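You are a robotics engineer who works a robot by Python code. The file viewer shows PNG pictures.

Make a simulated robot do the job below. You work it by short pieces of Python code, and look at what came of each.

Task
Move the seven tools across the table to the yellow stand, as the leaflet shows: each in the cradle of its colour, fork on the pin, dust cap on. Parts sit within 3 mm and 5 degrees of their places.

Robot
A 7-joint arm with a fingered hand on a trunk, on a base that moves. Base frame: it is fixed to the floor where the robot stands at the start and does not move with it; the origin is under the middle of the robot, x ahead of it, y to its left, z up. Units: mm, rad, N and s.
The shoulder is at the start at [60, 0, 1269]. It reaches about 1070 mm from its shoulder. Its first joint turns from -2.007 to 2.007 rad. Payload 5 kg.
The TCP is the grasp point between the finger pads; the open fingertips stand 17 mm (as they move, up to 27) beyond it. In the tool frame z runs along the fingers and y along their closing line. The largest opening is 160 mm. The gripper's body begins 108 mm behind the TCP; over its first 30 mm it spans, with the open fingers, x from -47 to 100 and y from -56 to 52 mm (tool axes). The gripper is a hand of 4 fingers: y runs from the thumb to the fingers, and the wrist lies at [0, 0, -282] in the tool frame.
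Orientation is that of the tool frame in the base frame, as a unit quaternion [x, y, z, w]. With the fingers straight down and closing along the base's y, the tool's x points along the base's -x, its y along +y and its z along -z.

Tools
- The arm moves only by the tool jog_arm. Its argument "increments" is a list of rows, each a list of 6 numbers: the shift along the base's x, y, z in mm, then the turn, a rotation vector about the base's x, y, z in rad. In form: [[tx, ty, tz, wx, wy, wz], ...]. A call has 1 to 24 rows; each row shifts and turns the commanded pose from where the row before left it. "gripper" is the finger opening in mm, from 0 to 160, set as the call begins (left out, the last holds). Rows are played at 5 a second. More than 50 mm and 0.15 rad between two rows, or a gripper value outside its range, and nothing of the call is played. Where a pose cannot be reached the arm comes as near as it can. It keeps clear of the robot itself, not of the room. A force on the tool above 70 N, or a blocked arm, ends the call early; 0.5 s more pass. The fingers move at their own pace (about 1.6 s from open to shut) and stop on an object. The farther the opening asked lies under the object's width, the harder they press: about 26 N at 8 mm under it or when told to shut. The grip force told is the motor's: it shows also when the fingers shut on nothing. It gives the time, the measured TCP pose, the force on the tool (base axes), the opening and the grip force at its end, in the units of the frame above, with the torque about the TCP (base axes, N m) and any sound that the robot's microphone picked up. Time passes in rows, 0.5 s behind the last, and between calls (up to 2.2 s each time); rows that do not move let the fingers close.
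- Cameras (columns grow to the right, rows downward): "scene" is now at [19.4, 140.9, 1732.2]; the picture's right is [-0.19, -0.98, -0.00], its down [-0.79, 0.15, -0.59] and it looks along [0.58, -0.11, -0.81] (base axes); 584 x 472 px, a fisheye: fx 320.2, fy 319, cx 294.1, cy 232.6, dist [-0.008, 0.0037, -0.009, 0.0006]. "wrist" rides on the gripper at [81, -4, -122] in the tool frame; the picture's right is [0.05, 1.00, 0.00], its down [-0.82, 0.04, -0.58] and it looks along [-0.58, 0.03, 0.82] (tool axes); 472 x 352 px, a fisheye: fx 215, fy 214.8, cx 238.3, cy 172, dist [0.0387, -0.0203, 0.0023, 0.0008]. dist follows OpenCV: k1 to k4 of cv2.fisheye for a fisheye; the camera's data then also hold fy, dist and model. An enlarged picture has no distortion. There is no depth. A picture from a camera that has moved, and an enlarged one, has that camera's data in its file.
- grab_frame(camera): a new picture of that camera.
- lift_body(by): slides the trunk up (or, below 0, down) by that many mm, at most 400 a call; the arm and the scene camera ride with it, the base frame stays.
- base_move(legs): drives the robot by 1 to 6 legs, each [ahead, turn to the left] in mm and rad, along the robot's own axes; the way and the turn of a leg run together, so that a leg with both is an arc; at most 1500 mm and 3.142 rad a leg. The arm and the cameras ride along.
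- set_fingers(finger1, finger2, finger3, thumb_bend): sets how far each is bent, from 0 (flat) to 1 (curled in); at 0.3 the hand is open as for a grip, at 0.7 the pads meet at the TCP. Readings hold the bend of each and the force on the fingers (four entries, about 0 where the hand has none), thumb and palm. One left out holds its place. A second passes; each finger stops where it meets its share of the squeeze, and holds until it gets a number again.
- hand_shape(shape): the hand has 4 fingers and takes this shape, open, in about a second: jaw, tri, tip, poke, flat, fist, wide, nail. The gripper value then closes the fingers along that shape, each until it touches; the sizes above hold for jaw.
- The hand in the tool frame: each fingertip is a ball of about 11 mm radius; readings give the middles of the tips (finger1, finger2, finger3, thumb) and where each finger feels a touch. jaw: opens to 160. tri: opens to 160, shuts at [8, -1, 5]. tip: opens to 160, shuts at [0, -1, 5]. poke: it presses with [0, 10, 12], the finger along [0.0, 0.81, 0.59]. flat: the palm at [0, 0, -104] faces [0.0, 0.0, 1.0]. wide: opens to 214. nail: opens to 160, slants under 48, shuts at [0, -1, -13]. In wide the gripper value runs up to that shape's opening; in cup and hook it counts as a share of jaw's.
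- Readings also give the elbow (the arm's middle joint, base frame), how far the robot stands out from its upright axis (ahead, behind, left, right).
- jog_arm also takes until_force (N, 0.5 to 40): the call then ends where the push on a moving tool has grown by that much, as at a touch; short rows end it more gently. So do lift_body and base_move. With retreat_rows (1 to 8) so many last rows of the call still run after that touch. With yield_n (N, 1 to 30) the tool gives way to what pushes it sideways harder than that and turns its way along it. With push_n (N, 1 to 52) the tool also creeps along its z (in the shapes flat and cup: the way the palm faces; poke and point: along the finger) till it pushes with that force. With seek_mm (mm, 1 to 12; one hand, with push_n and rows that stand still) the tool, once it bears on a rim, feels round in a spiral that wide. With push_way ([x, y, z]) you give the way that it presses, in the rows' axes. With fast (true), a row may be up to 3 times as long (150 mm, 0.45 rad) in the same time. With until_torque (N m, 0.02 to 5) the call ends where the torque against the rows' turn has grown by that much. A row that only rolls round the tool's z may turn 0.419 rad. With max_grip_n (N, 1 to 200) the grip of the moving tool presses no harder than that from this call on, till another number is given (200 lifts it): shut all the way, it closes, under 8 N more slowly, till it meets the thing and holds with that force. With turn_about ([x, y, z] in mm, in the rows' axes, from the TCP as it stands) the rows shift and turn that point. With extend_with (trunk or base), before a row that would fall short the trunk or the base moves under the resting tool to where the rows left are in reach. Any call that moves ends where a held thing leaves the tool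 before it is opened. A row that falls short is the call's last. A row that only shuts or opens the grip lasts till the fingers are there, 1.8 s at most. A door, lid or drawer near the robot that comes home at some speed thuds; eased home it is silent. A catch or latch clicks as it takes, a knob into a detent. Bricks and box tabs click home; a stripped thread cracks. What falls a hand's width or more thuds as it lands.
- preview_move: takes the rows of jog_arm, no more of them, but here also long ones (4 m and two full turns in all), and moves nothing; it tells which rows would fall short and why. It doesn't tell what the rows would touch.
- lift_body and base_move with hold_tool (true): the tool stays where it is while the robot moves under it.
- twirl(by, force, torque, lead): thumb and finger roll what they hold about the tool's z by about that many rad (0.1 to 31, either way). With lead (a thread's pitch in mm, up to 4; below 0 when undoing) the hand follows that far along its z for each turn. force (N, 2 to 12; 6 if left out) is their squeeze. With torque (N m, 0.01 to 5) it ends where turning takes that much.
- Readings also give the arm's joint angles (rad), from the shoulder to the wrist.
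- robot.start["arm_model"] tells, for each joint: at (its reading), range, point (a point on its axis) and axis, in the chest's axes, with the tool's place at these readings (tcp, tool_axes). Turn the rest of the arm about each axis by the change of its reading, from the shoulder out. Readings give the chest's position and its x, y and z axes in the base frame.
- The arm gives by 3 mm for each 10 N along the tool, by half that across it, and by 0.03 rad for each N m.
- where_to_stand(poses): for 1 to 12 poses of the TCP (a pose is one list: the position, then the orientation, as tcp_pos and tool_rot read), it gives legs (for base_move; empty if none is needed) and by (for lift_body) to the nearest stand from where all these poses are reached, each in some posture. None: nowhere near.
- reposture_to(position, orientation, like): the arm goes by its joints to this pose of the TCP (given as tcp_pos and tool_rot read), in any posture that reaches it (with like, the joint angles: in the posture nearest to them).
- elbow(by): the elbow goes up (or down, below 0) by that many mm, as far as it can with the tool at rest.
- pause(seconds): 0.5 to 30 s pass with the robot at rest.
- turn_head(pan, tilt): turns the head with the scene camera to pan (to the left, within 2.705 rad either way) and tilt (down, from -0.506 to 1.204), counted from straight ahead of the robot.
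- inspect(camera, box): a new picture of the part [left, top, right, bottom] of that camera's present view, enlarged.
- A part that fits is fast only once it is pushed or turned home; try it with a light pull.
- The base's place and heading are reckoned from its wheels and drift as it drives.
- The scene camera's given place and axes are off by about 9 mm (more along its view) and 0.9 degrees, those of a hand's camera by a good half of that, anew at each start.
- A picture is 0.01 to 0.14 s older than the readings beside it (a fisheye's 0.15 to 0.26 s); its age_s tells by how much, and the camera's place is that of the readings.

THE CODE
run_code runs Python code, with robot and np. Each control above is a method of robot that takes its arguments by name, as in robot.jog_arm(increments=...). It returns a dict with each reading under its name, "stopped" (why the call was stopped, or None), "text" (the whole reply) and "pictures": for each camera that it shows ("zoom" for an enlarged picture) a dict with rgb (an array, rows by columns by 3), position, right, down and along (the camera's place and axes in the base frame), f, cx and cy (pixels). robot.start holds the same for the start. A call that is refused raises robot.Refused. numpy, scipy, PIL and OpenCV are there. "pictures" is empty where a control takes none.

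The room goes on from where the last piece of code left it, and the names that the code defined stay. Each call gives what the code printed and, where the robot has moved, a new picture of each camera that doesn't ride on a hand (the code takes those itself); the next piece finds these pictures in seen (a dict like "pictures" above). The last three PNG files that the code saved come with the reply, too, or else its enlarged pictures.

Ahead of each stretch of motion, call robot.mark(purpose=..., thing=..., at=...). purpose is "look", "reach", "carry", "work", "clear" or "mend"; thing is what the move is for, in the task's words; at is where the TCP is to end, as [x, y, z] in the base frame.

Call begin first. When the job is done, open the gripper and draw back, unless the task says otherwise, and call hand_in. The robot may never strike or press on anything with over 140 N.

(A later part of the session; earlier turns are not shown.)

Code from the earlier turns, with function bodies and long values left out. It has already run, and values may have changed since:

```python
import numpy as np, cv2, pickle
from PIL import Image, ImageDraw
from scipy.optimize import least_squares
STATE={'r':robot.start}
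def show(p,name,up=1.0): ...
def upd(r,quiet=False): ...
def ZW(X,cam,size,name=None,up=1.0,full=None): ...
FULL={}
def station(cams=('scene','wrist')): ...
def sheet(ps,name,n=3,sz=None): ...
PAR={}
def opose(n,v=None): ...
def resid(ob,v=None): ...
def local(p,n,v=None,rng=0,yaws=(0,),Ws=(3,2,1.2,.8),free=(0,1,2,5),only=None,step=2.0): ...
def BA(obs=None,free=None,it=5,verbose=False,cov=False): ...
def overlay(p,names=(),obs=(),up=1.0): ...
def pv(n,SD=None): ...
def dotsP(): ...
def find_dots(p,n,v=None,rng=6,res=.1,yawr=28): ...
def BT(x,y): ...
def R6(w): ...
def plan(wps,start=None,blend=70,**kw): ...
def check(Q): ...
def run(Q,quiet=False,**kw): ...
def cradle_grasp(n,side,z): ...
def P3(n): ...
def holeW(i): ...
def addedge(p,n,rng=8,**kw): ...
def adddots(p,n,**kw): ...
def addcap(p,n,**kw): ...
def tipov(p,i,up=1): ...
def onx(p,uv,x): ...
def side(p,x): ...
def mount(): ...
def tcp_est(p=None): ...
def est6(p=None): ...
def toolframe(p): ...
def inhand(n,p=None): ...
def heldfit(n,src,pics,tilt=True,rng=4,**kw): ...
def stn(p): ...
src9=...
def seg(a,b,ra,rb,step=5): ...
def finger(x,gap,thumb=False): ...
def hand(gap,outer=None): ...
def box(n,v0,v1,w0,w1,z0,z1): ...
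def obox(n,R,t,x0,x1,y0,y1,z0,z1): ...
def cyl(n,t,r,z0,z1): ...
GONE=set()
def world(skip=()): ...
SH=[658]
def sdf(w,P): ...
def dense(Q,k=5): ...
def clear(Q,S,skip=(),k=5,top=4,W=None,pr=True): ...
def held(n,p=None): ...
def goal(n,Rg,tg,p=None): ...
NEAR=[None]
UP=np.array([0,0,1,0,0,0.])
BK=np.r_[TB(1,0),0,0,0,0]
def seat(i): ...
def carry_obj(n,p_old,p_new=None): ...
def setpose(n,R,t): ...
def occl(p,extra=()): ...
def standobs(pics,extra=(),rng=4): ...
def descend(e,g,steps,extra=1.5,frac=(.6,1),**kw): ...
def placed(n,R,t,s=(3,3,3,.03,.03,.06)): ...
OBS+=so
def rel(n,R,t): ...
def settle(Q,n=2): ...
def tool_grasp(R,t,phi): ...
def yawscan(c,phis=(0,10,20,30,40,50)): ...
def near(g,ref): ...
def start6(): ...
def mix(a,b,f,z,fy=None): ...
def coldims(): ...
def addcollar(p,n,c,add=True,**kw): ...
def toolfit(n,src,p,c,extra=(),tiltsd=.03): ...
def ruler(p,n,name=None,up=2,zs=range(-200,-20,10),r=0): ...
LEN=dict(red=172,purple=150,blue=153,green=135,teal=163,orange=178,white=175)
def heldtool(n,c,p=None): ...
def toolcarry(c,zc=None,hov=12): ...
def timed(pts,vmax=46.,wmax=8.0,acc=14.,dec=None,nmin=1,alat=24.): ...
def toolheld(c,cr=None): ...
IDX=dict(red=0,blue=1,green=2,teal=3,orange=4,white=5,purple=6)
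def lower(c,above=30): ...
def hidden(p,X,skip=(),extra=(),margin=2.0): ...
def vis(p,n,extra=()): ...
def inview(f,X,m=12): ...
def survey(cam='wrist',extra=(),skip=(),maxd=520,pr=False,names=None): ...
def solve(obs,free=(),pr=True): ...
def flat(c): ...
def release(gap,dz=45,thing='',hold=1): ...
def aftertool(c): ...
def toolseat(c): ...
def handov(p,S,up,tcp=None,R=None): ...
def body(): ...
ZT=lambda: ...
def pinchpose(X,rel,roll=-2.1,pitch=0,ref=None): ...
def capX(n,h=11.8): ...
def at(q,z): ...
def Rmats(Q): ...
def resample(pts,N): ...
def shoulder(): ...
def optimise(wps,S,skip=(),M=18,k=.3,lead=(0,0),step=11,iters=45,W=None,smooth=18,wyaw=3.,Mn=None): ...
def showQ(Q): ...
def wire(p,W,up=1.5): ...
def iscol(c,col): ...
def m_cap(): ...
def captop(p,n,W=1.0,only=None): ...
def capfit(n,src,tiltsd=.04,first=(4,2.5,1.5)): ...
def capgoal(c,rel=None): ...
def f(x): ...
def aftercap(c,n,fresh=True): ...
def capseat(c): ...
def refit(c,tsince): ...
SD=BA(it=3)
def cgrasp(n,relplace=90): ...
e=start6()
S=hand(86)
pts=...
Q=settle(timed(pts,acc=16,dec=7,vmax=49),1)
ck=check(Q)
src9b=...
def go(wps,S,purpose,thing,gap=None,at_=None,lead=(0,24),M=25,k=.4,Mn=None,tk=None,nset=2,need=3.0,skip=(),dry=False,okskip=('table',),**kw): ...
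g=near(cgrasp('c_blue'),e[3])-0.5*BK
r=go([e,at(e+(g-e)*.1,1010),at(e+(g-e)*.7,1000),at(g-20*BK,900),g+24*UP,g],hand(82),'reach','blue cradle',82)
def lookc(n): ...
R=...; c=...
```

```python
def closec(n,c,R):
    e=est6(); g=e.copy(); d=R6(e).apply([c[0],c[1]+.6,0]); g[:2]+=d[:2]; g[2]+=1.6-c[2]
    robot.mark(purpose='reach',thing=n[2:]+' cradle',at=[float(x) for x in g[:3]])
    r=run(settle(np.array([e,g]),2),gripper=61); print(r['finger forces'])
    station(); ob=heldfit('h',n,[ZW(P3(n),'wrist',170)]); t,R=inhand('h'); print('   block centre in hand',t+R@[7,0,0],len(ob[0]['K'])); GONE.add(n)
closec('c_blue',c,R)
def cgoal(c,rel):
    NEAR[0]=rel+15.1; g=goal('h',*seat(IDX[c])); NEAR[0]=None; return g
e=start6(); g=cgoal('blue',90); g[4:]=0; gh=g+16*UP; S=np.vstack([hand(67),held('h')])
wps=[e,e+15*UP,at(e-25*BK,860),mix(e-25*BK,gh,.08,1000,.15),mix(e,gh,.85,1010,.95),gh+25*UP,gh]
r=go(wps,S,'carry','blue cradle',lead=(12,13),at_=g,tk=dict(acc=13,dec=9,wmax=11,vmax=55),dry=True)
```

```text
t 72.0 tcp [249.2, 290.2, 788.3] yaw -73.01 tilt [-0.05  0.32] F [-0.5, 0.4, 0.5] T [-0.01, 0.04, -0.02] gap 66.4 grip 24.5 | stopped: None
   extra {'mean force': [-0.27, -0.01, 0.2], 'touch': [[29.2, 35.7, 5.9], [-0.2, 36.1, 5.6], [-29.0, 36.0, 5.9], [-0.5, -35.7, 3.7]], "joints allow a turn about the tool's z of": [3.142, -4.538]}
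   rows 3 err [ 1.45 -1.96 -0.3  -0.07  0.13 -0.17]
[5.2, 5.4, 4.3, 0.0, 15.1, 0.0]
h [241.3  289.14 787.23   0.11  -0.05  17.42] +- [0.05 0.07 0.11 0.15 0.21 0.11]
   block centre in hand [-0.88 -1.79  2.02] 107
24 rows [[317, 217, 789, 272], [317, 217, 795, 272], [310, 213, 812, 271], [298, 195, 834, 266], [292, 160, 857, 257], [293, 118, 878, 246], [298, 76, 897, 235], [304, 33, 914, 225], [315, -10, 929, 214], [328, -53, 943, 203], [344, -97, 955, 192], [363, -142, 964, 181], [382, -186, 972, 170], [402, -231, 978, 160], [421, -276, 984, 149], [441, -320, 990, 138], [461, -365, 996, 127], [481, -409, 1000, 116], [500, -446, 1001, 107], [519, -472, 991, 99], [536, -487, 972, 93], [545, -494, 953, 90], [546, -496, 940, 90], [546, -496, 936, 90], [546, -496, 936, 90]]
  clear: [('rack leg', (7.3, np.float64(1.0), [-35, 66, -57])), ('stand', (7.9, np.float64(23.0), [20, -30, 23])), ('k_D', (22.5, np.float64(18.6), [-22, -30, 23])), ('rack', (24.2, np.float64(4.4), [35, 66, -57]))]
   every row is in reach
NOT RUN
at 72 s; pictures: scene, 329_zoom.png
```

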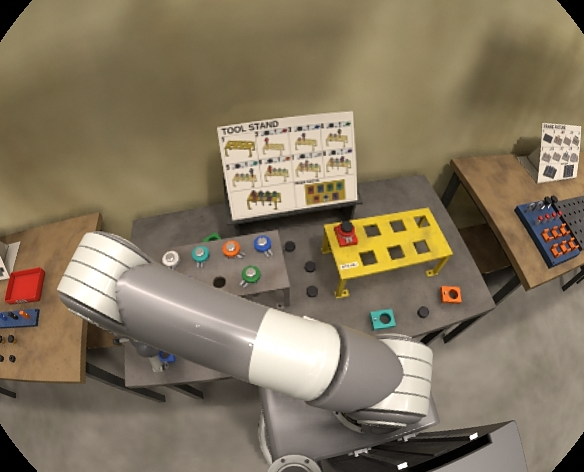

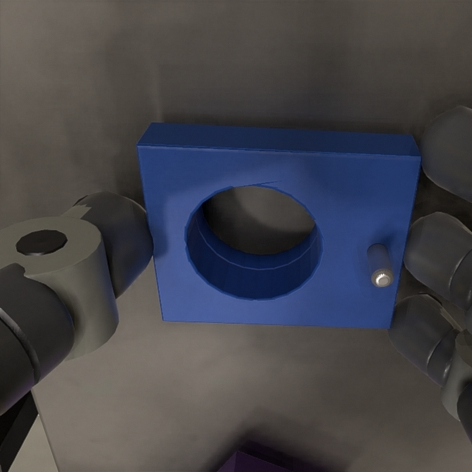

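```python
def hoverc(c,pg):
    station(); carry_obj('h',pg); so=survey(extra=[held('h')+[0,0,0,2]]); solve(so)
    ph=ZW(P3('h'),'wrist',170); ob=heldfit('h','h',[ph]); t,R=inhand('h'); print('   block centre in hand',t+R@[7,0,0],len(ob[0]['K']))
    print('goal-est',goal('h',*seat(IDX[c]))-est6()); overlay(ph,['stand'],ob,1.5).save('a.png')
pg=FULL['wrist']
r=go(wps,S,'carry','blue cradle',lead=(12,13),at_=g,tk=dict(acc=13,dec=9,wmax=11,vmax=55),fast=True)
hoverc('blue',pg)
```

```text
24 rows [[317, 217, 789, 272], [317, 217, 795, 272], [310, 213, 812, 271], [298, 195, 834, 266], [292, 160, 857, 257], [293, 118, 878, 246], [298, 76, 897, 235], [304, 33, 914, 225], [315, -10, 929, 214], [328, -53, 943, 203], [344, -97, 955, 192], [363, -142, 964, 181], [382, -186, 972, 170], [402, -231, 978, 160], [421, -276, 984, 149], [441, -320, 990, 138], [461, -365, 996, 127], [481, -409, 1000, 116], [500, -446, 1001, 107], [519, -472, 991, 99], [536, -487, 972, 93], [545, -494, 953, 90], [546, -496, 940, 90], [546, -496, 936, 90], [546, -496, 936, 90]]
  clear: [('rack leg', (7.3, np.float64(1.0), [-35, 66, -57])), ('stand', (7.9, np.float64(23.0), [20, -30, 23])), ('k_D', (22.5, np.float64(18.6), [-22, -30, 23])), ('rack', (24.2, np.float64(4.4), [35, 66, -57]))]
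   every row is in reach
t 77.3 tcp [654.6, -337.5, 933.4] yaw 104.86 tilt [-0.09  0.07] F [-0.6, -0.5, -0.8] T [0.0, 0.04, -0.01] gap 66.1 grip 17.1 | stopped: None
   extra {'touch': [[29.8, 34.7, 6.7], [0.2, 35.9, 6.6], [-29.0, 36.1, 5.9], [0.8, -36.3, 3.4]], "joints allow a turn about the tool's z of": [1.745, -6.109]}
   rows 24 err [-1.89 -0.71 -2.58 -0.23  0.07  0.09]
st_wrist_77.3 [ 1.09 -1.01 -0.46 -0.01 -0.1   0.38] +- [0.04 0.06 0.04 0.01 0.01 0.01]
    [('c_red', 29, 0.61), ('c_teal', 42, 1.24), ('k_D', 43, 0.65), ('k_G', 52, 0.09), ('stand', 59, 0.13), ('stand', 54, 0.31), ('stand', 15, 0.59), ('stand', 13, 0.91)]
h [ 662.67 -334.85  934.14    1.14   -0.42  195.9 ] +- [0.04 0.07 0.11 0.14 0.2  0.1 ]
   block centre in hand [-0.19 -1.29  1.17] 128
goal-est [  2.05   1.32 -16.07  -0.36  -1.14   0.43]
at 77 s; pictures: scene, a.png
```

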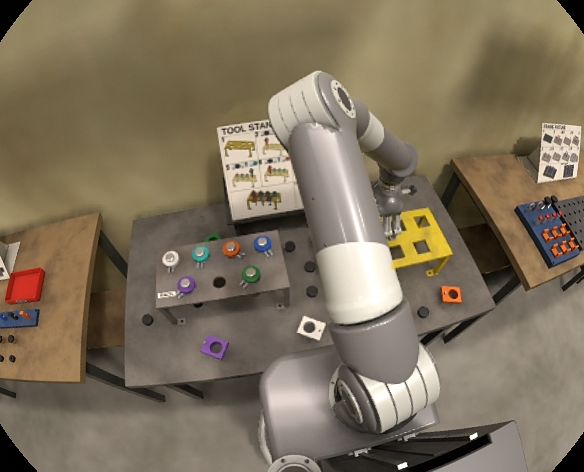

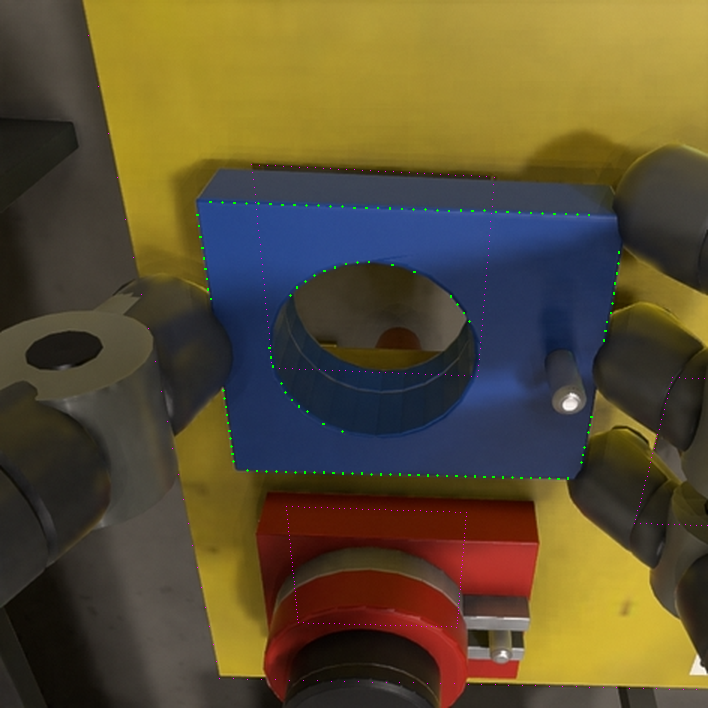

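```python
def solve(obs,free=(),pr=True):
    free=set(free)|{o['obj'] for o in obs if o['obj']!='stand'}
    s={stn(o['p']) for o in obs}; use=[o for o in OBS if stn(o['p']) in s or o['obj'] in free]
    SD=BA(use,free=lambda m:m in s or m in free,it=4)
    if pr:
        for n in s: pv(n,SD)
        print('   ',[(o['obj'],len(o['K']),round(float(np.sqrt(np.mean(resid(o)**2))),2)) for o in obs])
so=[o for o in OBS if o['p']['t']==STATE['r']['t']]; solve(so); pv('k_G'); print(BT(*P3('k_G')[:2])); pv('k_D'); rel('c_red',*seat(0))
ph=ZW(P3('h'),'wrist',170); ob=heldfit('h','h',[ph]); print('goal-est',goal('h',*seat(1))-est6())
sheet([overlay(o['p'],[o['obj']],[o]) for o in so],'a.png',4,400)
```

```text
st_wrist_77.3 [ 1.05 -1.05 -0.14  0.05 -0.14  0.39] +- [0.04 0.06 0.05 0.01 0.01 0.01]
    [('c_red', 29, 0.27), ('c_teal', 42, 1.15), ('k_D', 43, 0.15), ('k_G', 52, 0.08), ('stand', 59, 0.08), ('stand', 54, 0.22), ('stand', 15, 0.15), ('stand', 13, 0.2)]
k_G [ 803.15 -368.78  775.59    0.      0.      0.  ] 
[ 679.35 -565.28]
k_D [ 639.65 -243.39  951.17    0.85   -0.93    0.  ] 
c_red off [-0.28  0.9   0.  ] rot [-0.04  0.06 -0.31]
h [ 662.69 -334.75  934.49    1.21   -0.45  195.93] +- [0.04 0.07 0.11 0.14 0.2  0.1 ]
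goal-est [  2.04   1.23 -16.41  -0.38  -1.2    0.46]
at 77 s; pictures: a.png
```

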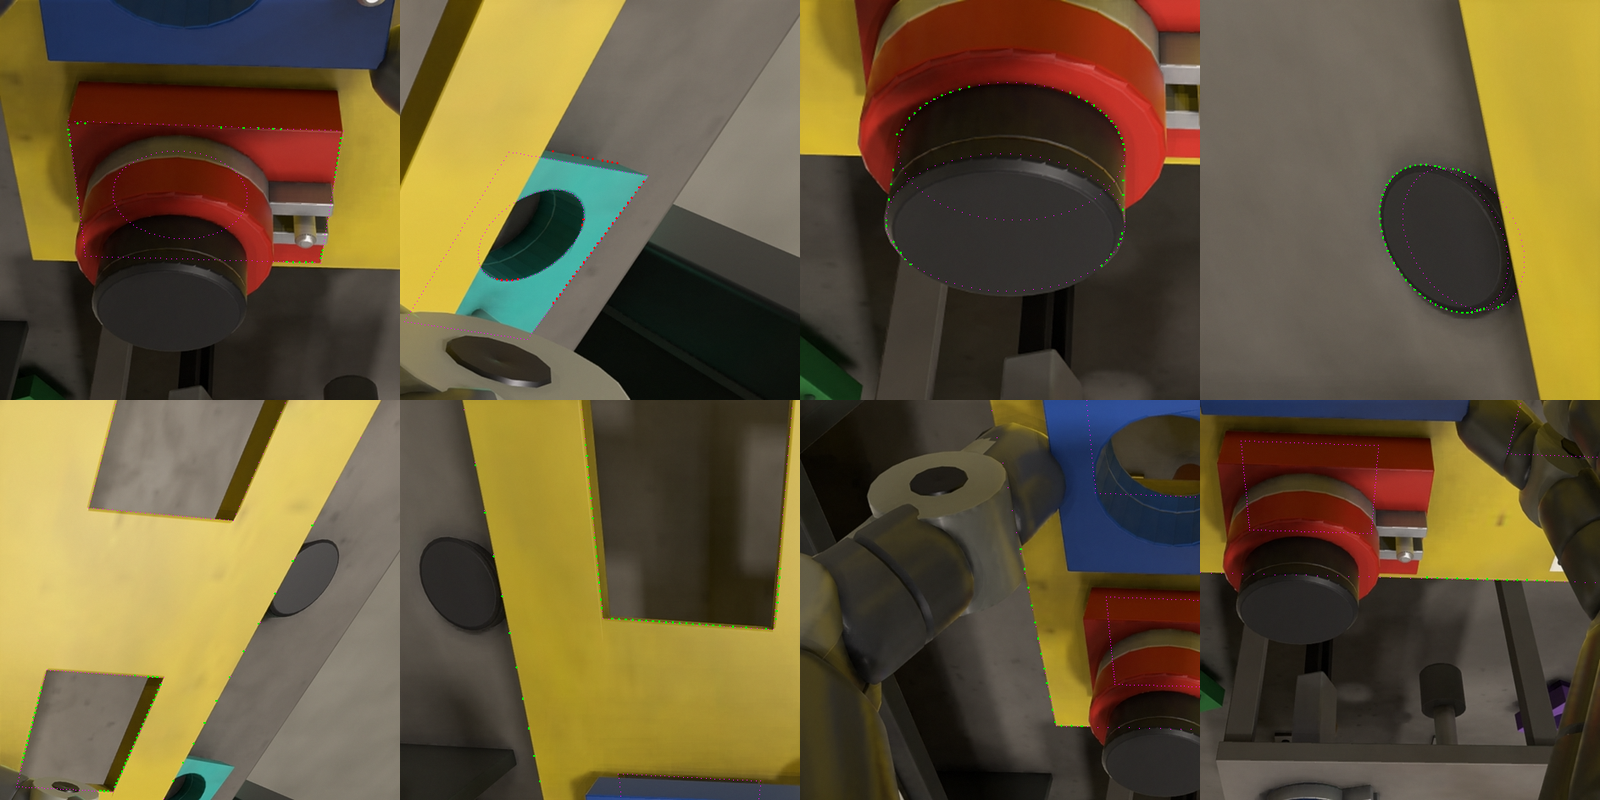

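```python
_ic4=iscol
def iscol(c,col):
    if col=='yellow':
        c=np.asarray(c,np.float32); h=cv2.cvtColor(c.reshape(-1,1,3)/255,cv2.COLOR_RGB2HSV).reshape(c.shape); return (h[...,0]>40)&(h[...,0]<64)&(h[...,1]>.33)&(h[...,2]>.42)
    return _ic4(c,col)
_solve=solve
def solve(obs,free=(),pr=True):
    obs=list(obs)
    for it in range(3):
        _solve(obs,free,False); rm=[float(np.sqrt(np.mean(resid(o)**2)))/max(.15,np.median(.4/o['sc']) if 'sc' in o else .15) for o in obs]; j=int(np.argmax(rm))
        if rm[j]<2.6 or len(obs)<4: break
        bad=obs.pop(j); OBS[:]=[o for o in OBS if o is not bad]; print('   dropped',bad['obj'],round(rm[j],1))
    _solve(obs,free,pr)
OBS[:]=[o for o in OBS if o['p']['t']!=STATE['r']['t']]
pg=FULL['wrist']; upd(robot.pause(seconds=.5)); hoverc('blue',pg)
```

```text
t 77.8 tcp [656.2, -337.5, 935.6] yaw 104.86 tilt [-0.09  0.07] F [0.8, 0.8, -0.5] T [0.0, 0.0, -0.02] gap 66.1 grip 16.9 | stopped: None
   extra {'mean force': [-0.08, -0.16, -1.01], 'touch': [[28.6, 34.7, 7.1], [0.1, 35.7, 6.0], [-28.8, 35.9, 5.6], [0.2, -35.7, 4.3]]}
st_wrist_77.8 [ 0.76  0.32  0.27 -0.01 -0.01  0.03] +- [0.04 0.06 0.04 0.01 0.01 0.01]
    [('c_red', 36, 0.35), ('c_teal', 86, 0.07), ('k_D', 51, 0.16), ('k_G', 52, 0.09), ('stand', 78, 0.31), ('stand', 57, 0.2), ('stand', 16, 0.14), ('stand', 14, 0.17)]
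h [ 662.81 -334.26  934.38    1.16   -0.31  195.5 ] +- [0.04 0.07 0.11 0.14 0.2  0.1 ]
   block centre in hand [-0.21 -1.21  1.17] 125
goal-est [  1.93   0.68 -16.33   0.05  -1.16   0.31]
at 78 s; pictures: scene, a.png
```

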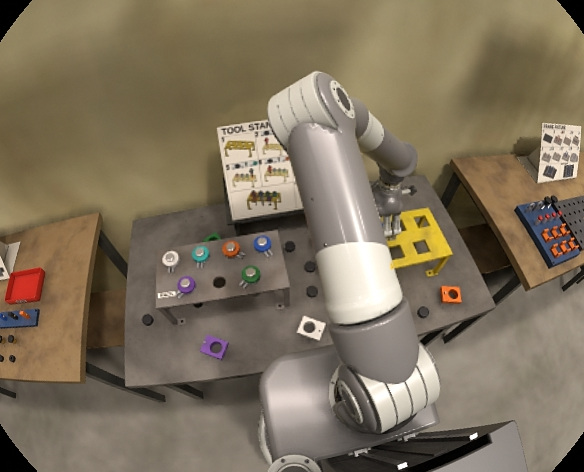

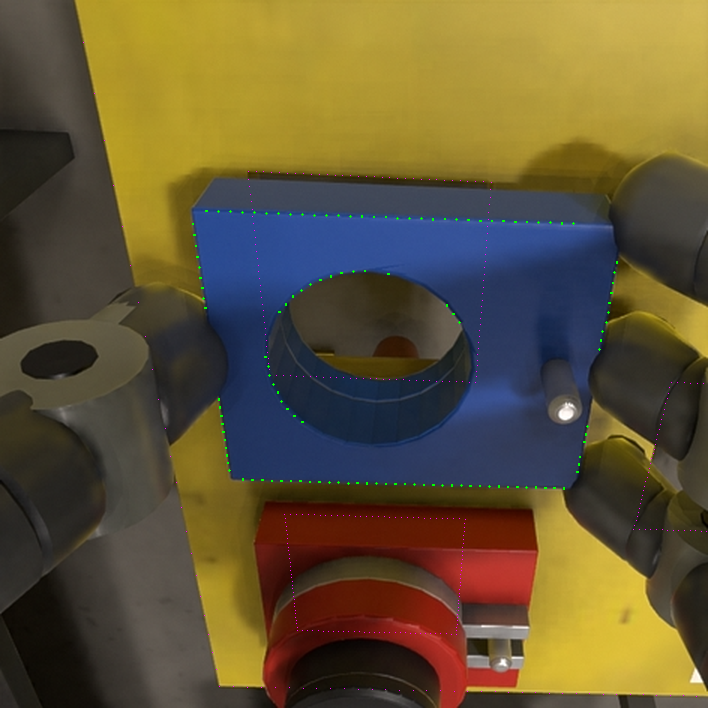

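```python
def seatc(c):
    g=goal('h',*seat(IDX[c])); e=est6(); g[4:]=(g[4:]+e[4:])/2
    r=descend(e,g,[1.5,3,3,3,2.5,2,1.5,1.2],extra=1.5,until_force=7); print(r['finger forces'],'target z',g[2].round(1)); return r,g
def aftercradle(c):
    n='c_'+c; station(); placed(n,*seat(IDX[c])); ph=ZW(P3(n),'wrist',140); o=local(ph,n,rng=3,only=vis(ph,n)); OBS.append(o); PAR[n][:]=o['v']
    so=survey(skip=[n]); solve(so+[o]); rel(n,*seat(IDX[c])); flat(c); solve(so+[o],pr=False); rel(n,*seat(IDX[c])); overlay(ph,[],[o],1.5).save('a.png')
r,g=seatc('blue')
if abs(r['tcp_pos'][2]-g[2])<3: release(80,55,'blue cradle'); aftercradle('blue')
```

```text
t 79.7 tcp [658.1, -336.0, 919.1] yaw 104.86 tilt [-0.08 -0.66] F [-0.5, 0.2, 2.7] T [-0.06, 0.04, 0.03] gap 66.3 grip 17.4 | stopped: None
   extra {'touch': [[29.3, 35.7, 7.0], [-0.1, 35.4, 6.6], [-29.3, 36.2, 6.2], [0.4, -36.5, 3.9]], "joints allow a turn about the tool's z of": [1.571, -6.109]}
   rows 8 err [ 1.22 -0.03  1.45 -0.16 -0.09 -0.04]
[5.3, 5.8, 5.3, 0.0, 16.5, 0.0] target z 919.1
t 82.3 tcp [656.8, -336.9, 972.0] yaw 104.86 tilt [-0.01 -0.57] F [-0.6, -0.2, 0.2] T [0.0, -0.02, 0.03] gap 80.3 grip 0.1 | stopped: None
   extra {"joints allow a turn about the tool's z of": [1.92, -6.109]}
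   rows 7 err [-1.3  -0.9  -2.1   0.    0.09 -0.07]
st_wrist_82.3 [-0.61 -0.19 -0.09 -0.04 -0.1   0.08] +- [0.04 0.06 0.04 0.01 0.01 0.01]
    [('c_red', 55, 0.19), ('c_teal', 123, 0.09), ('k_D', 54, 0.16), ('k_E', 75, 0.08), ('k_G', 77, 0.08), ('stand', 94, 0.11), ('stand', 64, 0.27), ('stand', 21, 0.15), ('stand', 20, 0.06), ('c_blue', 153, 0.08)]
c_blue off [-0.65 -0.23  0.16] rot [ 0.45  0.07 -0.01]
c_blue off [-0.66 -0.29 -0.02] rot [0.01 0.   0.02]
at 82 s; pictures: scene, a.png
```

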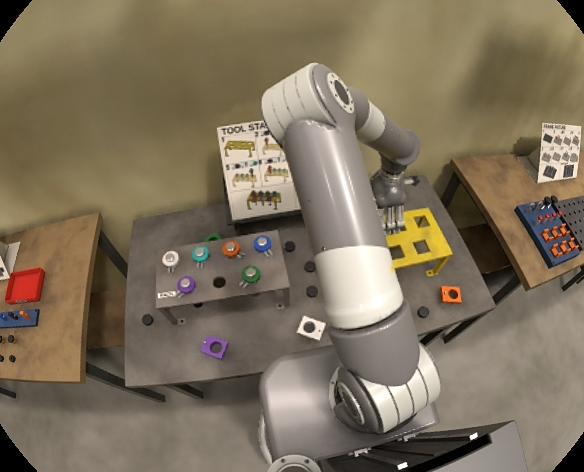

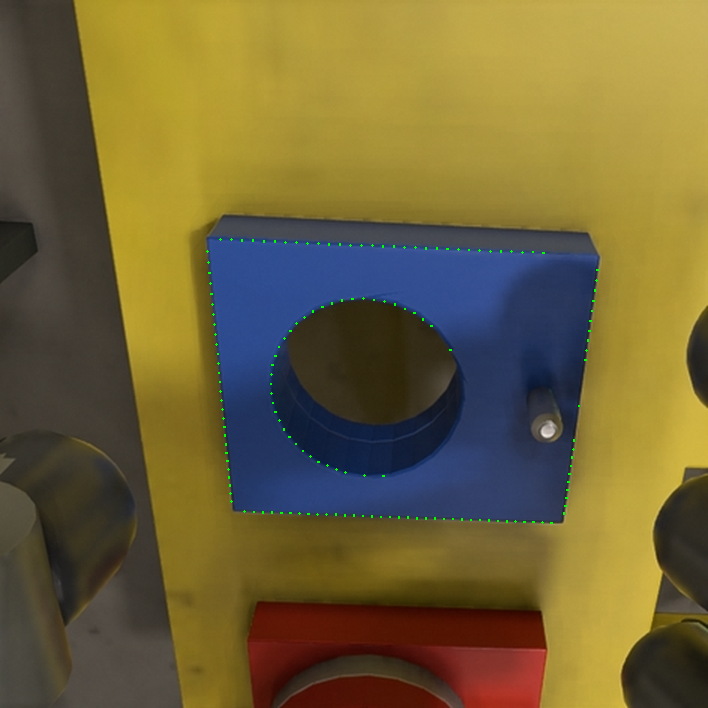

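```python
def tool_grasp(R,t,phi): return np.array([t[0],t[1],t[2]-9.8,np.degrees(np.arctan2(R[1,0],R[0,0]))%360+phi,0,0])
def yawscan(c,phis=(10,15,20,25,30,40,50)):
    for phi in phis:
        g=tool_grasp(*opose('t_'+c),phi); g2=tool_grasp(*toolseat(c),phi)
        a_=clear(np.array([g+60*UP,g]),hand(66),skip=['t_'+c,'rack'],top=1,pr=False); b_=clear(np.array([g2+60*UP,g2]),hand(62),skip=['t_'+c,'c_'+c,'stand'],top=1,pr=False)
        print(phi,round(g[3]-15.1),a_[0][0],a_[0][1][0],b_[0][0],b_[0][1][0])
yawscan('blue')
def lookt(c):
    station(); n='t_'+c; so=survey(maxd=420); solve(so); t,R=inhand(n); print('tool in hand',t); ZW(P3(n),'wrist',170,'a.png',1.4); return t
def reacht(c,phi,**kw):
    e=start6(); g=tool_grasp(*opose('t_'+c),phi)
    r=go([e,mix(e,g,.2,1005),mix(e,g,.95,1005,.99),g+26*UP,g],hand(67),'reach',c+' tool',66,lead=(0,24),M=25,k=.5,Mn={'rack':2},okskip=('rack',),**kw)
    return lookt(c) if r else None
t=reacht('blue',22,tk=dict(acc=16,dec=8))
```

```text
10 212 t_orange 8.1 k_D 7.6
15 217 t_orange 11.0 k_D 9.9
20 222 rack leg 13.9 k_D 12.0
25 227 rack leg 14.0 t_red 14.3
30 232 rack leg 14.7 t_red 16.9
40 242 rack leg 15.1 c_red 23.2
50 252 rack leg 13.3 c_red 28.1
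23 rows [[547, -496, 972, 90], [547, -492, 973, 91], [548, -481, 976, 95], [549, -463, 980, 102], [550, -441, 985, 111], [550, -419, 989, 119], [550, -397, 992, 128], [550, -375, 994, 136], [550, -353, 995, 144], [550, -331, 996, 153], [549, -309, 996, 161], [549, -286, 996, 170], [549, -264, 996, 178], [549, -242, 996, 186], [548, -220, 995, 195], [548, -198, 993, 203], [548, -178, 990, 211], [549, -161, 985, 217], [550, -149, 973, 222], [552, -144, 954, 224], [552, -143, 942, 224], [552, -143, 938, 224], [552, -143, 938, 224], [552, -143, 938, 224]]
  clear: [('t_blue', (6.9, np.float64(20.0), [0, 44, 6])), ('rack leg', (13.7, np.float64(21.0), [0, 44, 6])), ('t_orange', (15.5, np.float64(21.0), [0, -46, 4])), ('t_green', (21.3, np.float64(21.0), [-5, -56, -18]))]
   every row is in reach
t 87.0 tcp [571.0, 6.0, 937.8] yaw -120.92 tilt [ 0.27 -0.24] F [-0.3, -0.3, -0.2] T [0.0, 0.01, -0.04] gap 65.8 grip 0.2 | stopped: None
   extra {'mean force': [0.27, 0.03, -0.39], "joints allow a turn about the tool's z of": [3.491, -4.538]}
   rows 23 err [ 0.61  0.59  0.08  0.08 -0.24 -0.27]
st_wrist_87.0 [ 0.62 -0.18 -0.17 -0.    0.02  0.08] +- [0.52 0.7  0.52 0.07 0.07 0.07]
    [('stand', 26, 0.11)]
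tool in hand [-1.61 -0.01 -8.46]
at 87 s; pictures: scene, a.png
```

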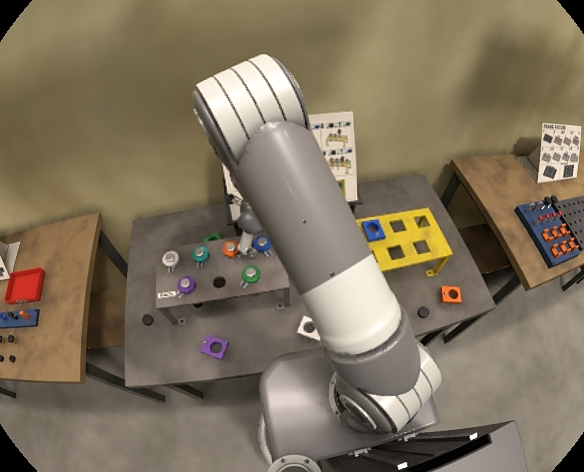

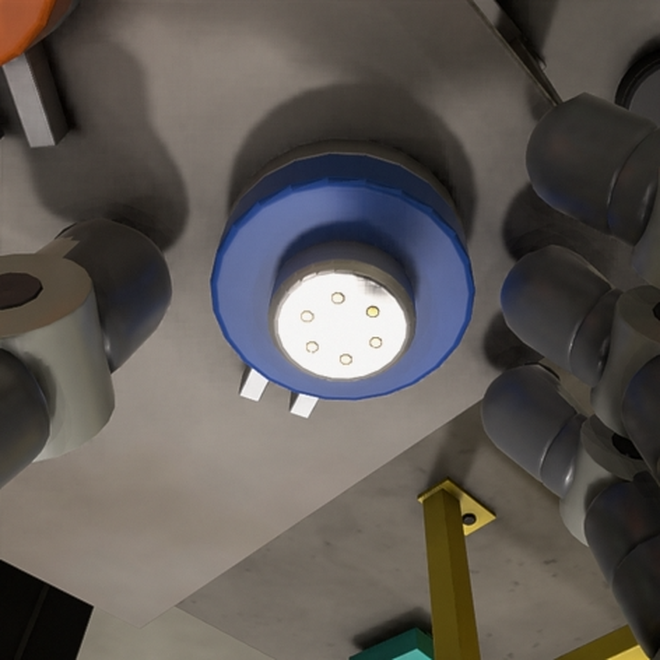

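```python
_fd=find_dots
def find_dots(p,n,v=None,**kw):
    ob=_fd(p,n,v,**kw)
    while ob and len(ob['K'])>4 and ob['rms']>.05:
        r=np.linalg.norm(resid(ob,ob['v']).reshape(-1,2),axis=1); m=np.arange(len(r))!=r.argmax(); K=ob['K'][m]
        ob.update(uv=ob['uv'][m],K=K,d=ob['d'][m],P=(lambda K=K:dotsP()[K]),sig=ob['sig'][2:]); v=ob['v'].copy()
        def f(x): w=v.copy(); w[[0,1,5]]=x; return resid(ob,w)
        v[[0,1,5]]=least_squares(f,v[[0,1,5]],x_scale=[1,1,.05]).x; ob['v']=v; ob['rms']=float(np.sqrt(np.mean(resid(ob,v)**2)))
    if ob: ob['sig']=np.maximum(ob['sig'],ob['rms']*1.5)
    return ob
def lookt(c,new=True):
    if new: station()
    p=ZW(P3('t_'+c),'wrist',130); ob=toolfit('h','t_'+c,p,c,tiltsd=.002); t,R=inhand('h'); print('tool in hand',t); overlay(p,[],ob,1.4).save('a.png'); return t
t=lookt('blue',False)
def closet(c,t):
    e=est6(); g=e.copy(); d=R6(e).apply([t[0]+.3,t[1],0]); g[:2]+=d[:2]; g[2]+=-t[2]-9.7; print('shift',(g-e)[:3])
    robot.mark(purpose='reach',thing=c+' tool',at=[float(x) for x in g[:3]])
    r=run(settle(np.array([e,g]),11),gripper=0); print(r['finger forces'])
    station(); p=ZW(P3('t_'+c),'wrist',130); ob=toolfit('h','t_'+c,p,c); print('   in hand',inhand('h')[0]); overlay(p,[],ob,1.4).save('a.png'); GONE.add('t_'+c); return r
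if np.abs(t[:2]).max()<4 and abs(t[2]+9.7)<2.5: r=closet('blue',t)
```

```text
h [571.14   6.14 948.25  -0.09  -0.04 217.14] +- [0.06 0.1  0.17 0.08 0.07 0.07]
   n [6, 51, 26] rms [0.05, 0.11, 0.03]
tool in hand [-0.59  0.26 -9.19]
shift [ 0.07 -0.39 -0.51]
t 90.4 tcp [571.6, 5.9, 938.3] yaw -120.92 tilt [ 0.17 -0.3 ] F [0.6, -0.6, -0.3] T [-0.03, -0.05, 0.03] gap 35.6 grip 18.4 | stopped: None
   extra {'mean force': [-0.19, -0.15, 0.16], 'touch': [[22.6, 10.8, 6.4], [-0.4, 26.8, 6.7], [-23.8, 12.8, 6.0], [-0.5, -25.2, 3.9]], "joints allow a turn about the tool's z of": [3.491, -4.538]}
   rows 12 err [ 0.25 -0.47 -0.25  0.   -0.14  0.16]
[4.8, 5.4, 6.7, 0.1, 15.8, 0.1]
h [571.33   6.68 947.24  -0.25  -0.05 217.38] +- [0.08 0.11 0.19 0.12 0.11 0.09]
   n [5, 23, 26] rms [0.03, 0.14, 0.02]
   in hand [-0.85 -0.05 -9.81]
at 90 s; pictures: scene, a.png
```

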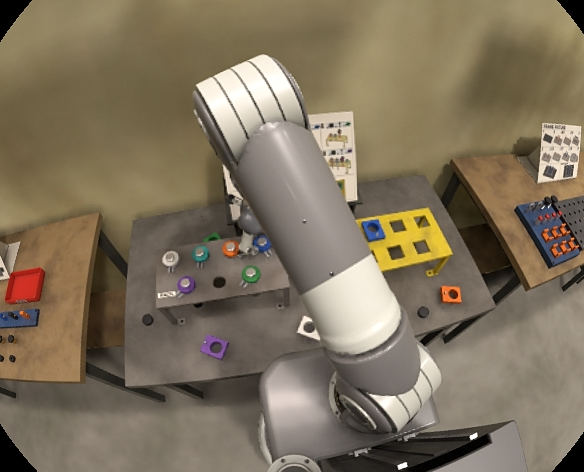

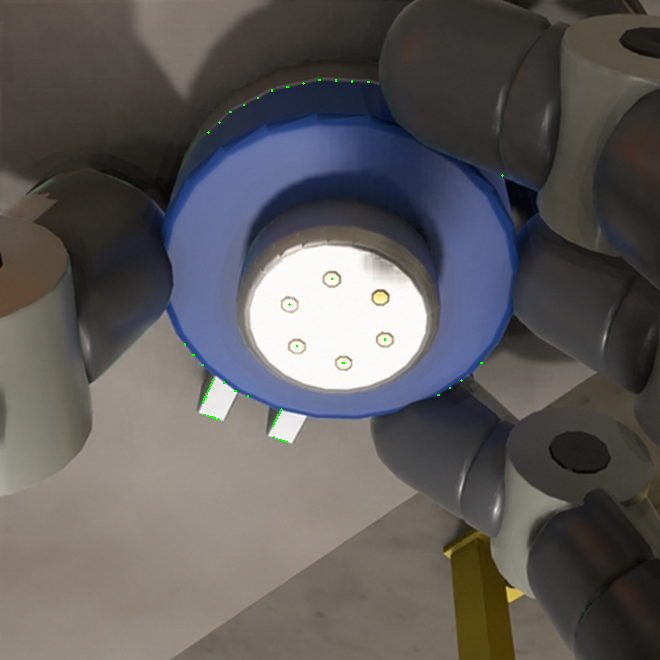

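```python
def heldtool(n,c,p=None):
    t,R=inhand(n,p); S=np.array([[0,0,z,17] for z in np.arange(-LEN[c]+17,-35,5)]+[[13*np.cos(a),13*np.sin(a),-LEN[c]+4,4] for a in np.arange(8)*.785]+[[0,0,-20,26],[36,0,-26,9]],float); S[:,:3]=S[:,:3]@R.T+t; return S
def hovert(c,pg,maxd=520):
    station(); carry_obj('h',pg); so=survey(extra=[heldtool('h',c)],maxd=maxd); solve(so)
    ph=ZW(P3('h'),'wrist',130); ob=toolfit('h','h',ph,c); print('   in hand',inhand('h')[0]); rel('c_'+c,*seat(IDX[c]))
    print('goal-est',goal('h',*toolseat(c))-est6(),'adj',PAR[stn(ph)][:3])
    pc=ZW(P3('c_'+c),'wrist',100); sheet([overlay(ph,[],ob,1.3),ruler(dict(pc,rgb=np.array(overlay(pc,['c_'+c]))),['h'],up=1.3)],'a.png',2,600)
def carryt(c,hov=12,dry=False,**kw):
    e=start6(); NEAR[0]=e[3]-(np.degrees(PAR['h'][5])%360-195.5); g=goal('h',*toolseat(c)); NEAR[0]=None; g[4:]=0
    L=LEN[c]-29.3; gh=g+(L+hov)*UP; top=953+LEN[c]+10; S=np.vstack([hand(48,10),heldtool('h',c)]); pg=FULL['wrist']
    pts=optimise([at(e,e[2]+L+14),at(e,top),mix(e,gh,.9,top,1),at(gh,gh[2]+15),gh],S,lead=(12,0),M=18,k=.5)
    pts=np.r_[np.linspace(e,pts[0],30)[:-1],pts]; Q=timed(pts,acc=7,dec=9,vmax=46,wmax=8.4); Q=settle(Q,2); showQ(Q)
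    i0=int(np.argmax(Q[:,2]>e[2]+L)); c1=clear(Q,hand(48,10),skip=['rack']); c2=clear(Q[i0:],heldtool('h',c)); ck=check(Q); print(ck)
    if dry or not ck.startswith('every') or min(c1[0][1][0],c2[0][1][0])<3 or len(Q)>25: print('NOT RUN'); return
    robot.mark(purpose='carry',thing=c+' tool',at=[float(x) for x in g[:3]]); r=run(Q); print(r['finger forces']); hovert(c,pg); return r
r=carryt('blue')
```

```text
21 rows [[554, -142, 938, 224], [554, -142, 941, 224], [554, -142, 951, 224], [554, -142, 967, 224], [554, -142, 990, 224], [554, -142, 1020, 224], [554, -142, 1055, 224], [554, -142, 1086, 224], [554, -158, 1105, 223], [554, -188, 1114, 221], [554, -226, 1118, 219], [555, -269, 1120, 217], [555, -314, 1121, 214], [555, -359, 1121, 212], [555, -403, 1120, 209], [556, -440, 1113, 207], [556, -466, 1098, 205], [556, -482, 1085, 203], [556, -492, 1076, 202], [556, -495, 1073, 202], [556, -495, 1073, 202], [556, -495, 1073, 202]]
  clear: [('rack leg', (17.3, np.float64(0.0), [0, 34, 6])), ('t_orange', (18.3, np.float64(0.0), [0, -39, 0])), ('t_green', (28.3, np.float64(0.0), [-5, -48, -17])), ('shelf', (64.3, np.float64(0.0), [35, 34, -14]))]
  clear: [('c_blue', (11.9, np.float64(12.0), [4, 11, 139])), ('k_D', (17.0, np.float64(8.2), [4, -13, 139])), ('t_red', (24.3, np.float64(7.8), [4, -13, 139])), ('rack', (25.0, np.float64(0.0), [11, -6, 139]))]
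every row is in reach
t 94.7 tcp [665.6, -334.3, 1073.2] yaw -142.30 tilt [0.18 0.18] F [-0.2, 0.6, -2.9] T [0.02, -0.03, 0.0] gap 34.7 grip 26.1 | stopped: None
   extra {'mean force': [0.07, -0.14, -4.09], 'touch': [[24.1, 11.2, 6.0], [-0.4, 27.0, 5.7], [-23.9, 12.8, 6.0], [-1.6, -24.9, 3.9]], "joints allow a turn about the tool's z of": [4.363, -4.014]}
   rows 21 err [-0.45 -1.61  0.06  0.44  0.18 -0.18]
[7.9, 8.2, 9.9, 0.0, 22.2, 0.0]
st_wrist_94.7 [ 1.16 -0.11 -1.21  0.11  0.15 -0.05] +- [0.1  0.11 0.07 0.02 0.02 0.01]
    [('c_red', 76, 0.15), ('c_blue', 76, 0.26), ('k_B', 50, 0.08), ('k_D', 63, 0.12), ('k_G', 79, 0.13), ('stand', 82, 0.13), ('stand', 43, 0.08), ('stand', 22, 0.06)]
h [ 666.4  -335.39 1082.9     1.16    0.6   196.12] +- [0.27 0.21 0.46 0.17 0.12 0.11]
   n [4, 13, 25] rms [0.03, 0.11, 0.01]
   in hand [-0.76  0.58 -9.73]
c_blue off [-0.59 -0.14  0.17] rot [0.01 0.01 0.15]
goal-est [  -1.03    1.88 -135.48   -0.42   -1.16   -0.59] adj [ 1.16 -0.11 -1.21]
at 95 s; pictures: scene, a.png
```

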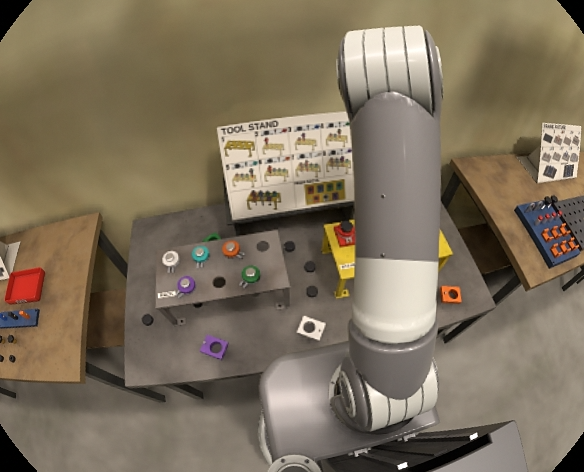

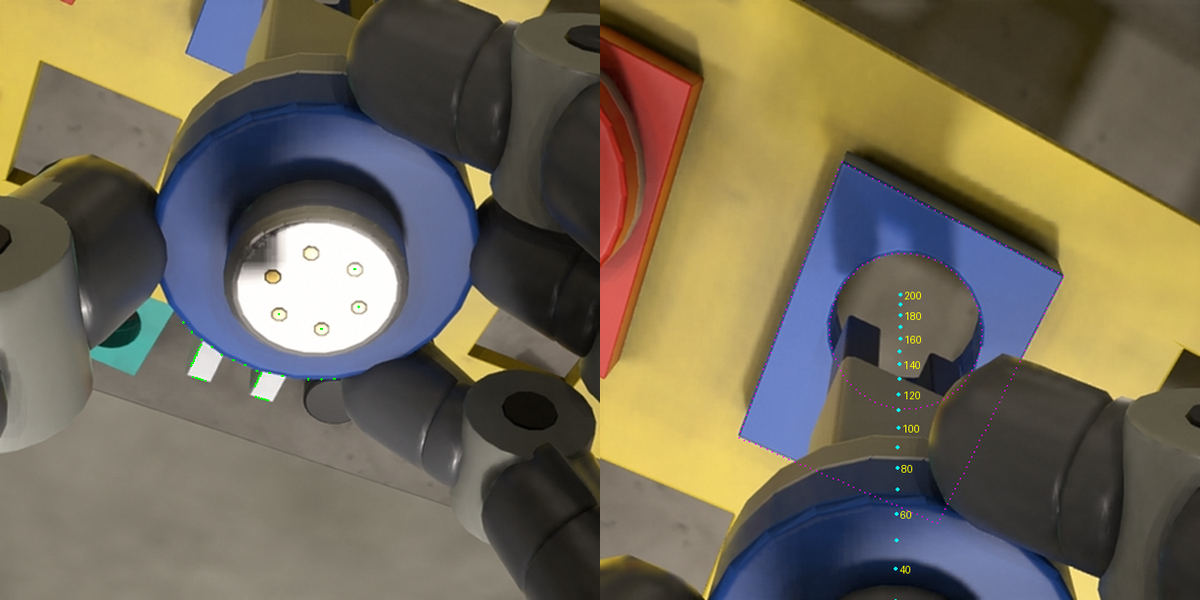

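```python
def lower(c,above=24):
    e=est6(); g=goal('h',*toolseat(c)); pg=FULL['wrist']; a_=g.copy(); a_[2]=e[2]-8
    Q=settle(plan([a_,g+above*UP],start=e,blend=4,acc=4,dec=5,vmax=24)); r=run(Q); hovert(c,pg,420); return r
r=lower('blue')
```

```text
t 97.4 tcp [664.5, -331.7, 963.0] yaw -142.80 tilt [ 0.62 -0.76] F [-0.7, 0.5, -3.0] T [-0.01, 0.01, 0.01] gap 34.4 grip 26.1 | stopped: None
   extra {'mean force': [0.17, 0.3, -3.39], 'touch': [[24.2, 10.6, 5.9], [-0.5, 26.3, 6.0], [-23.8, 11.8, 6.4], [-0.7, -24.9, 3.7]], "joints allow a turn about the tool's z of": [3.84, -4.189]}
   rows 13 err [-1.12  0.85  1.31 -0.07  0.18  0.  ]
st_wrist_97.4 [ 1.66 -0.72  0.44  0.14  0.08  0.06] +- [0.06 0.09 0.06 0.02 0.02 0.01]
    [('c_red', 51, 0.15), ('k_D', 51, 0.12), ('k_G', 79, 0.11), ('stand', 98, 0.11), ('stand', 54, 0.07), ('stand', 33, 0.09), ('stand', 13, 0.13), ('stand', 14, 0.06)]
h [ 665.04 -332.83  971.59   -0.16    0.46  195.56] +- [0.23 0.18 0.41 0.16 0.11 0.1 ]
   n [4, 15, 27] rms [0.02, 0.11, 0.01]
   in hand [-0.55  0.5  -9.71]
c_blue off [-0.59 -0.14  0.17] rot [0.01 0.01 0.15]
goal-est [  0.3   -0.45 -24.16   0.14   0.16  -0.46] adj [ 1.66 -0.72  0.44]
at 97 s; pictures: scene, a.png
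```

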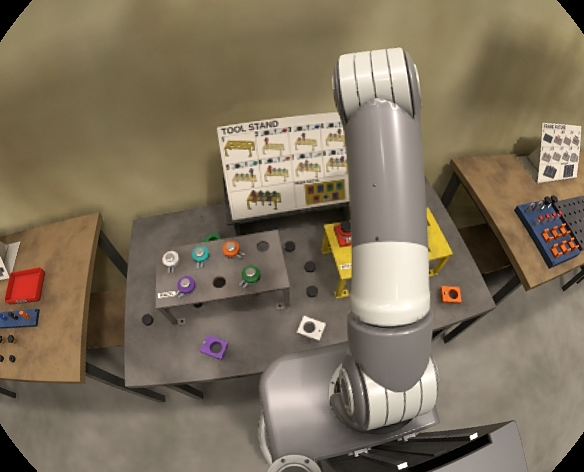

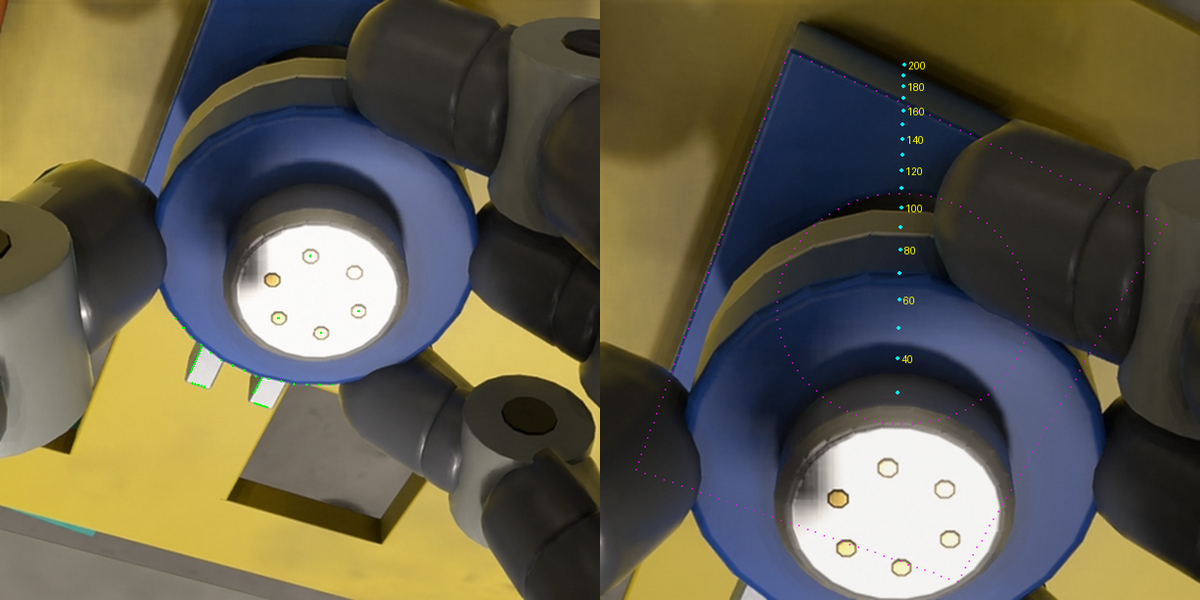

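```python
def seatt(c):
    g=goal('h',*toolseat(c)); e=est6(); g[4:]=(g[4:]+e[4:])/2; pg=FULL['wrist']
    r=descend(e,g,[1.5,3,4,4,3.5,3,2.5,2,1.5],extra=2.5,until_force=9); print('target z',g[2].round(1))
    station(); carry_obj('h',pg); ZW(P3('h'),'wrist',150,'b.png',1.4); ok=abs(est6()[2]-g[2])<2.5; print('seated',ok); return ok
if seatt('blue'): release(62,45,'blue tool'); aftertool('blue')
```

```text
t 99.5 tcp [665.2, -331.9, 938.3] yaw -142.66 tilt [ 0.91 -0.9 ] F [2.0, -0.3, 2.5] T [0.0, -0.08, 0.01] gap 34.5 grip 25.4 | stopped: None
   extra {'touch': [[23.9, 10.8, 6.5], [-0.5, 26.7, 5.7], [-24.5, 12.0, 5.8], [-1.0, -25.7, 4.8]], "joints allow a turn about the tool's z of": [3.665, -4.189]}
   rows 9 err [-0.39  0.76  3.08  0.04 -0.35 -0.  ]
target z 937.7
seated True
t 102.8 tcp [665.1, -332.5, 979.9] yaw -142.81 tilt [ 0.73 -0.72] F [-0.2, -0.7, 0.2] T [-0.02, -0.02, -0.03] gap 63.1 grip 0.0 | stopped: None
   extra {"joints allow a turn about the tool's z of": [4.014, -4.014]}
   rows 7 err [ 0.5  -0.49 -2.71 -0.01  0.06  0.18]
st_wrist_102.8 [ 0.54 -0.59 -1.76 -0.02 -0.03 -0.04] +- [0.03 0.05 0.04 0.01 0.01 0.01]
    [('t_blue', 4, 0.06), ('t_blue', 21, 0.19), ('t_blue', 37, 0.17), ('c_red', 64, 0.15), ('c_blue', 47, 0.12), ('c_white', 95, 0.19), ('c_teal', 49, 0.06), ('k_D', 51, 0.1), ('k_G', 79, 0.11), ('stand', 175, 0.12), ('stand', 34, 0.1), ('stand', 14, 0.1), ('stand', 16, 0.08)]
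t_blue off [-0.13 -0.73 -0.38] rot [-0.01 -0.01 -0.37]
c_blue off [-0.56 -0.2   0.04] rot [0.01 0.03 0.13]
at 103 s; pictures: scene, b.png, a.png
```

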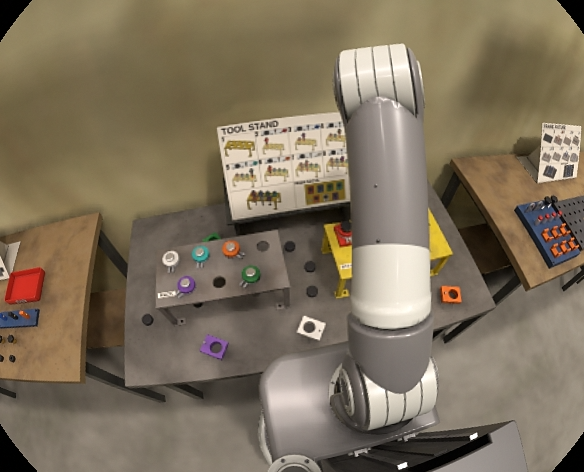

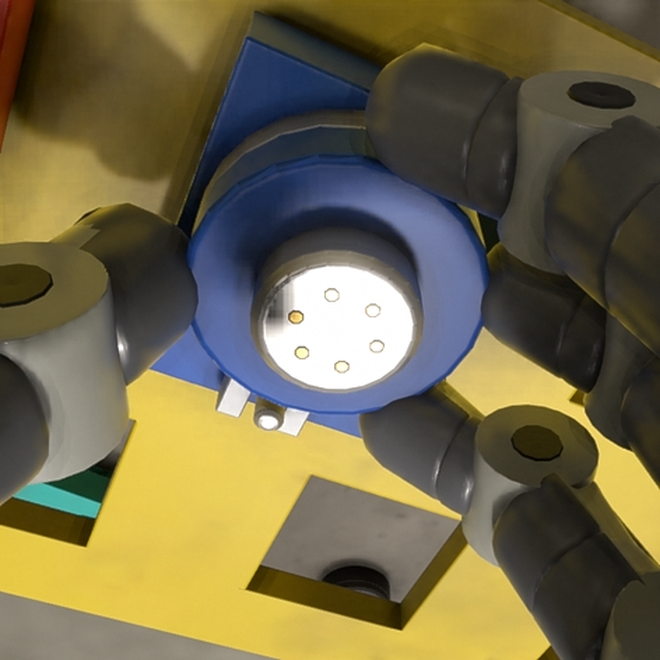

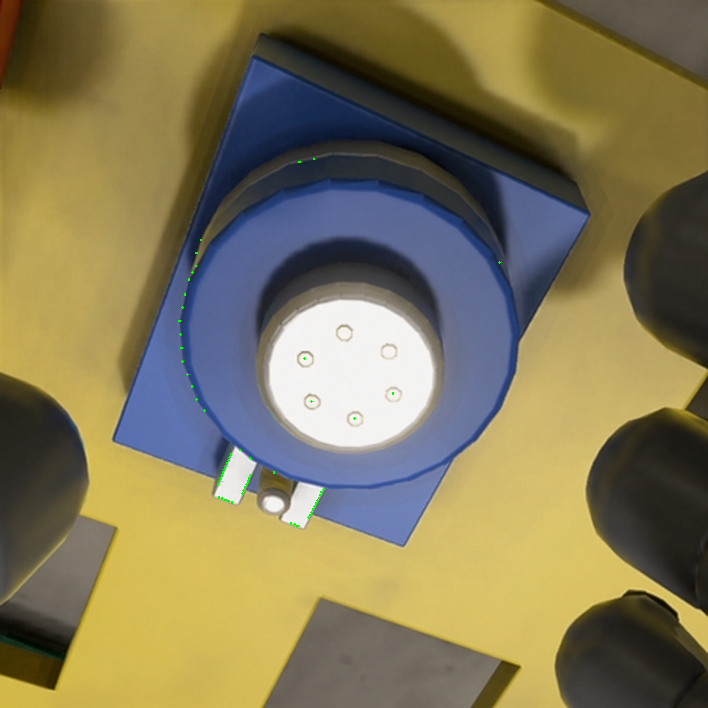

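```python
robot.mark(purpose='reach',thing='dust cap for the blue tool',at=[float(x) for x in capX('k_E',17)])
r=upd(robot.hand_shape(shape='nail')); print(r['fingertips'],r['bend'])
station(); f=FULL['wrist']; show(f,'a.png',2); A=side(f,12); B=side(f,42); Image.fromarray(np.concatenate([A[:,:500],B[:,500:]],1)).save('b.png')
```

```text
t 103.7 tcp [665.2, -332.6, 979.9] yaw -142.81 tilt [ 0.76 -0.83] F [-0.2, 0.3, 0.3] T [-0.01, -0.03, 0.01] gap 160.1 grip 0.2 | stopped: None
[[30.8, 115.7, -7.7], [0.4, 89.9, 6.1], [-30.8, 115.5, -7.6], [-0.2, -90.0, 5.5]] [0.09, 0.3, 0.1, 0.31]
at 104 s; pictures: scene, a.png, b.png
```

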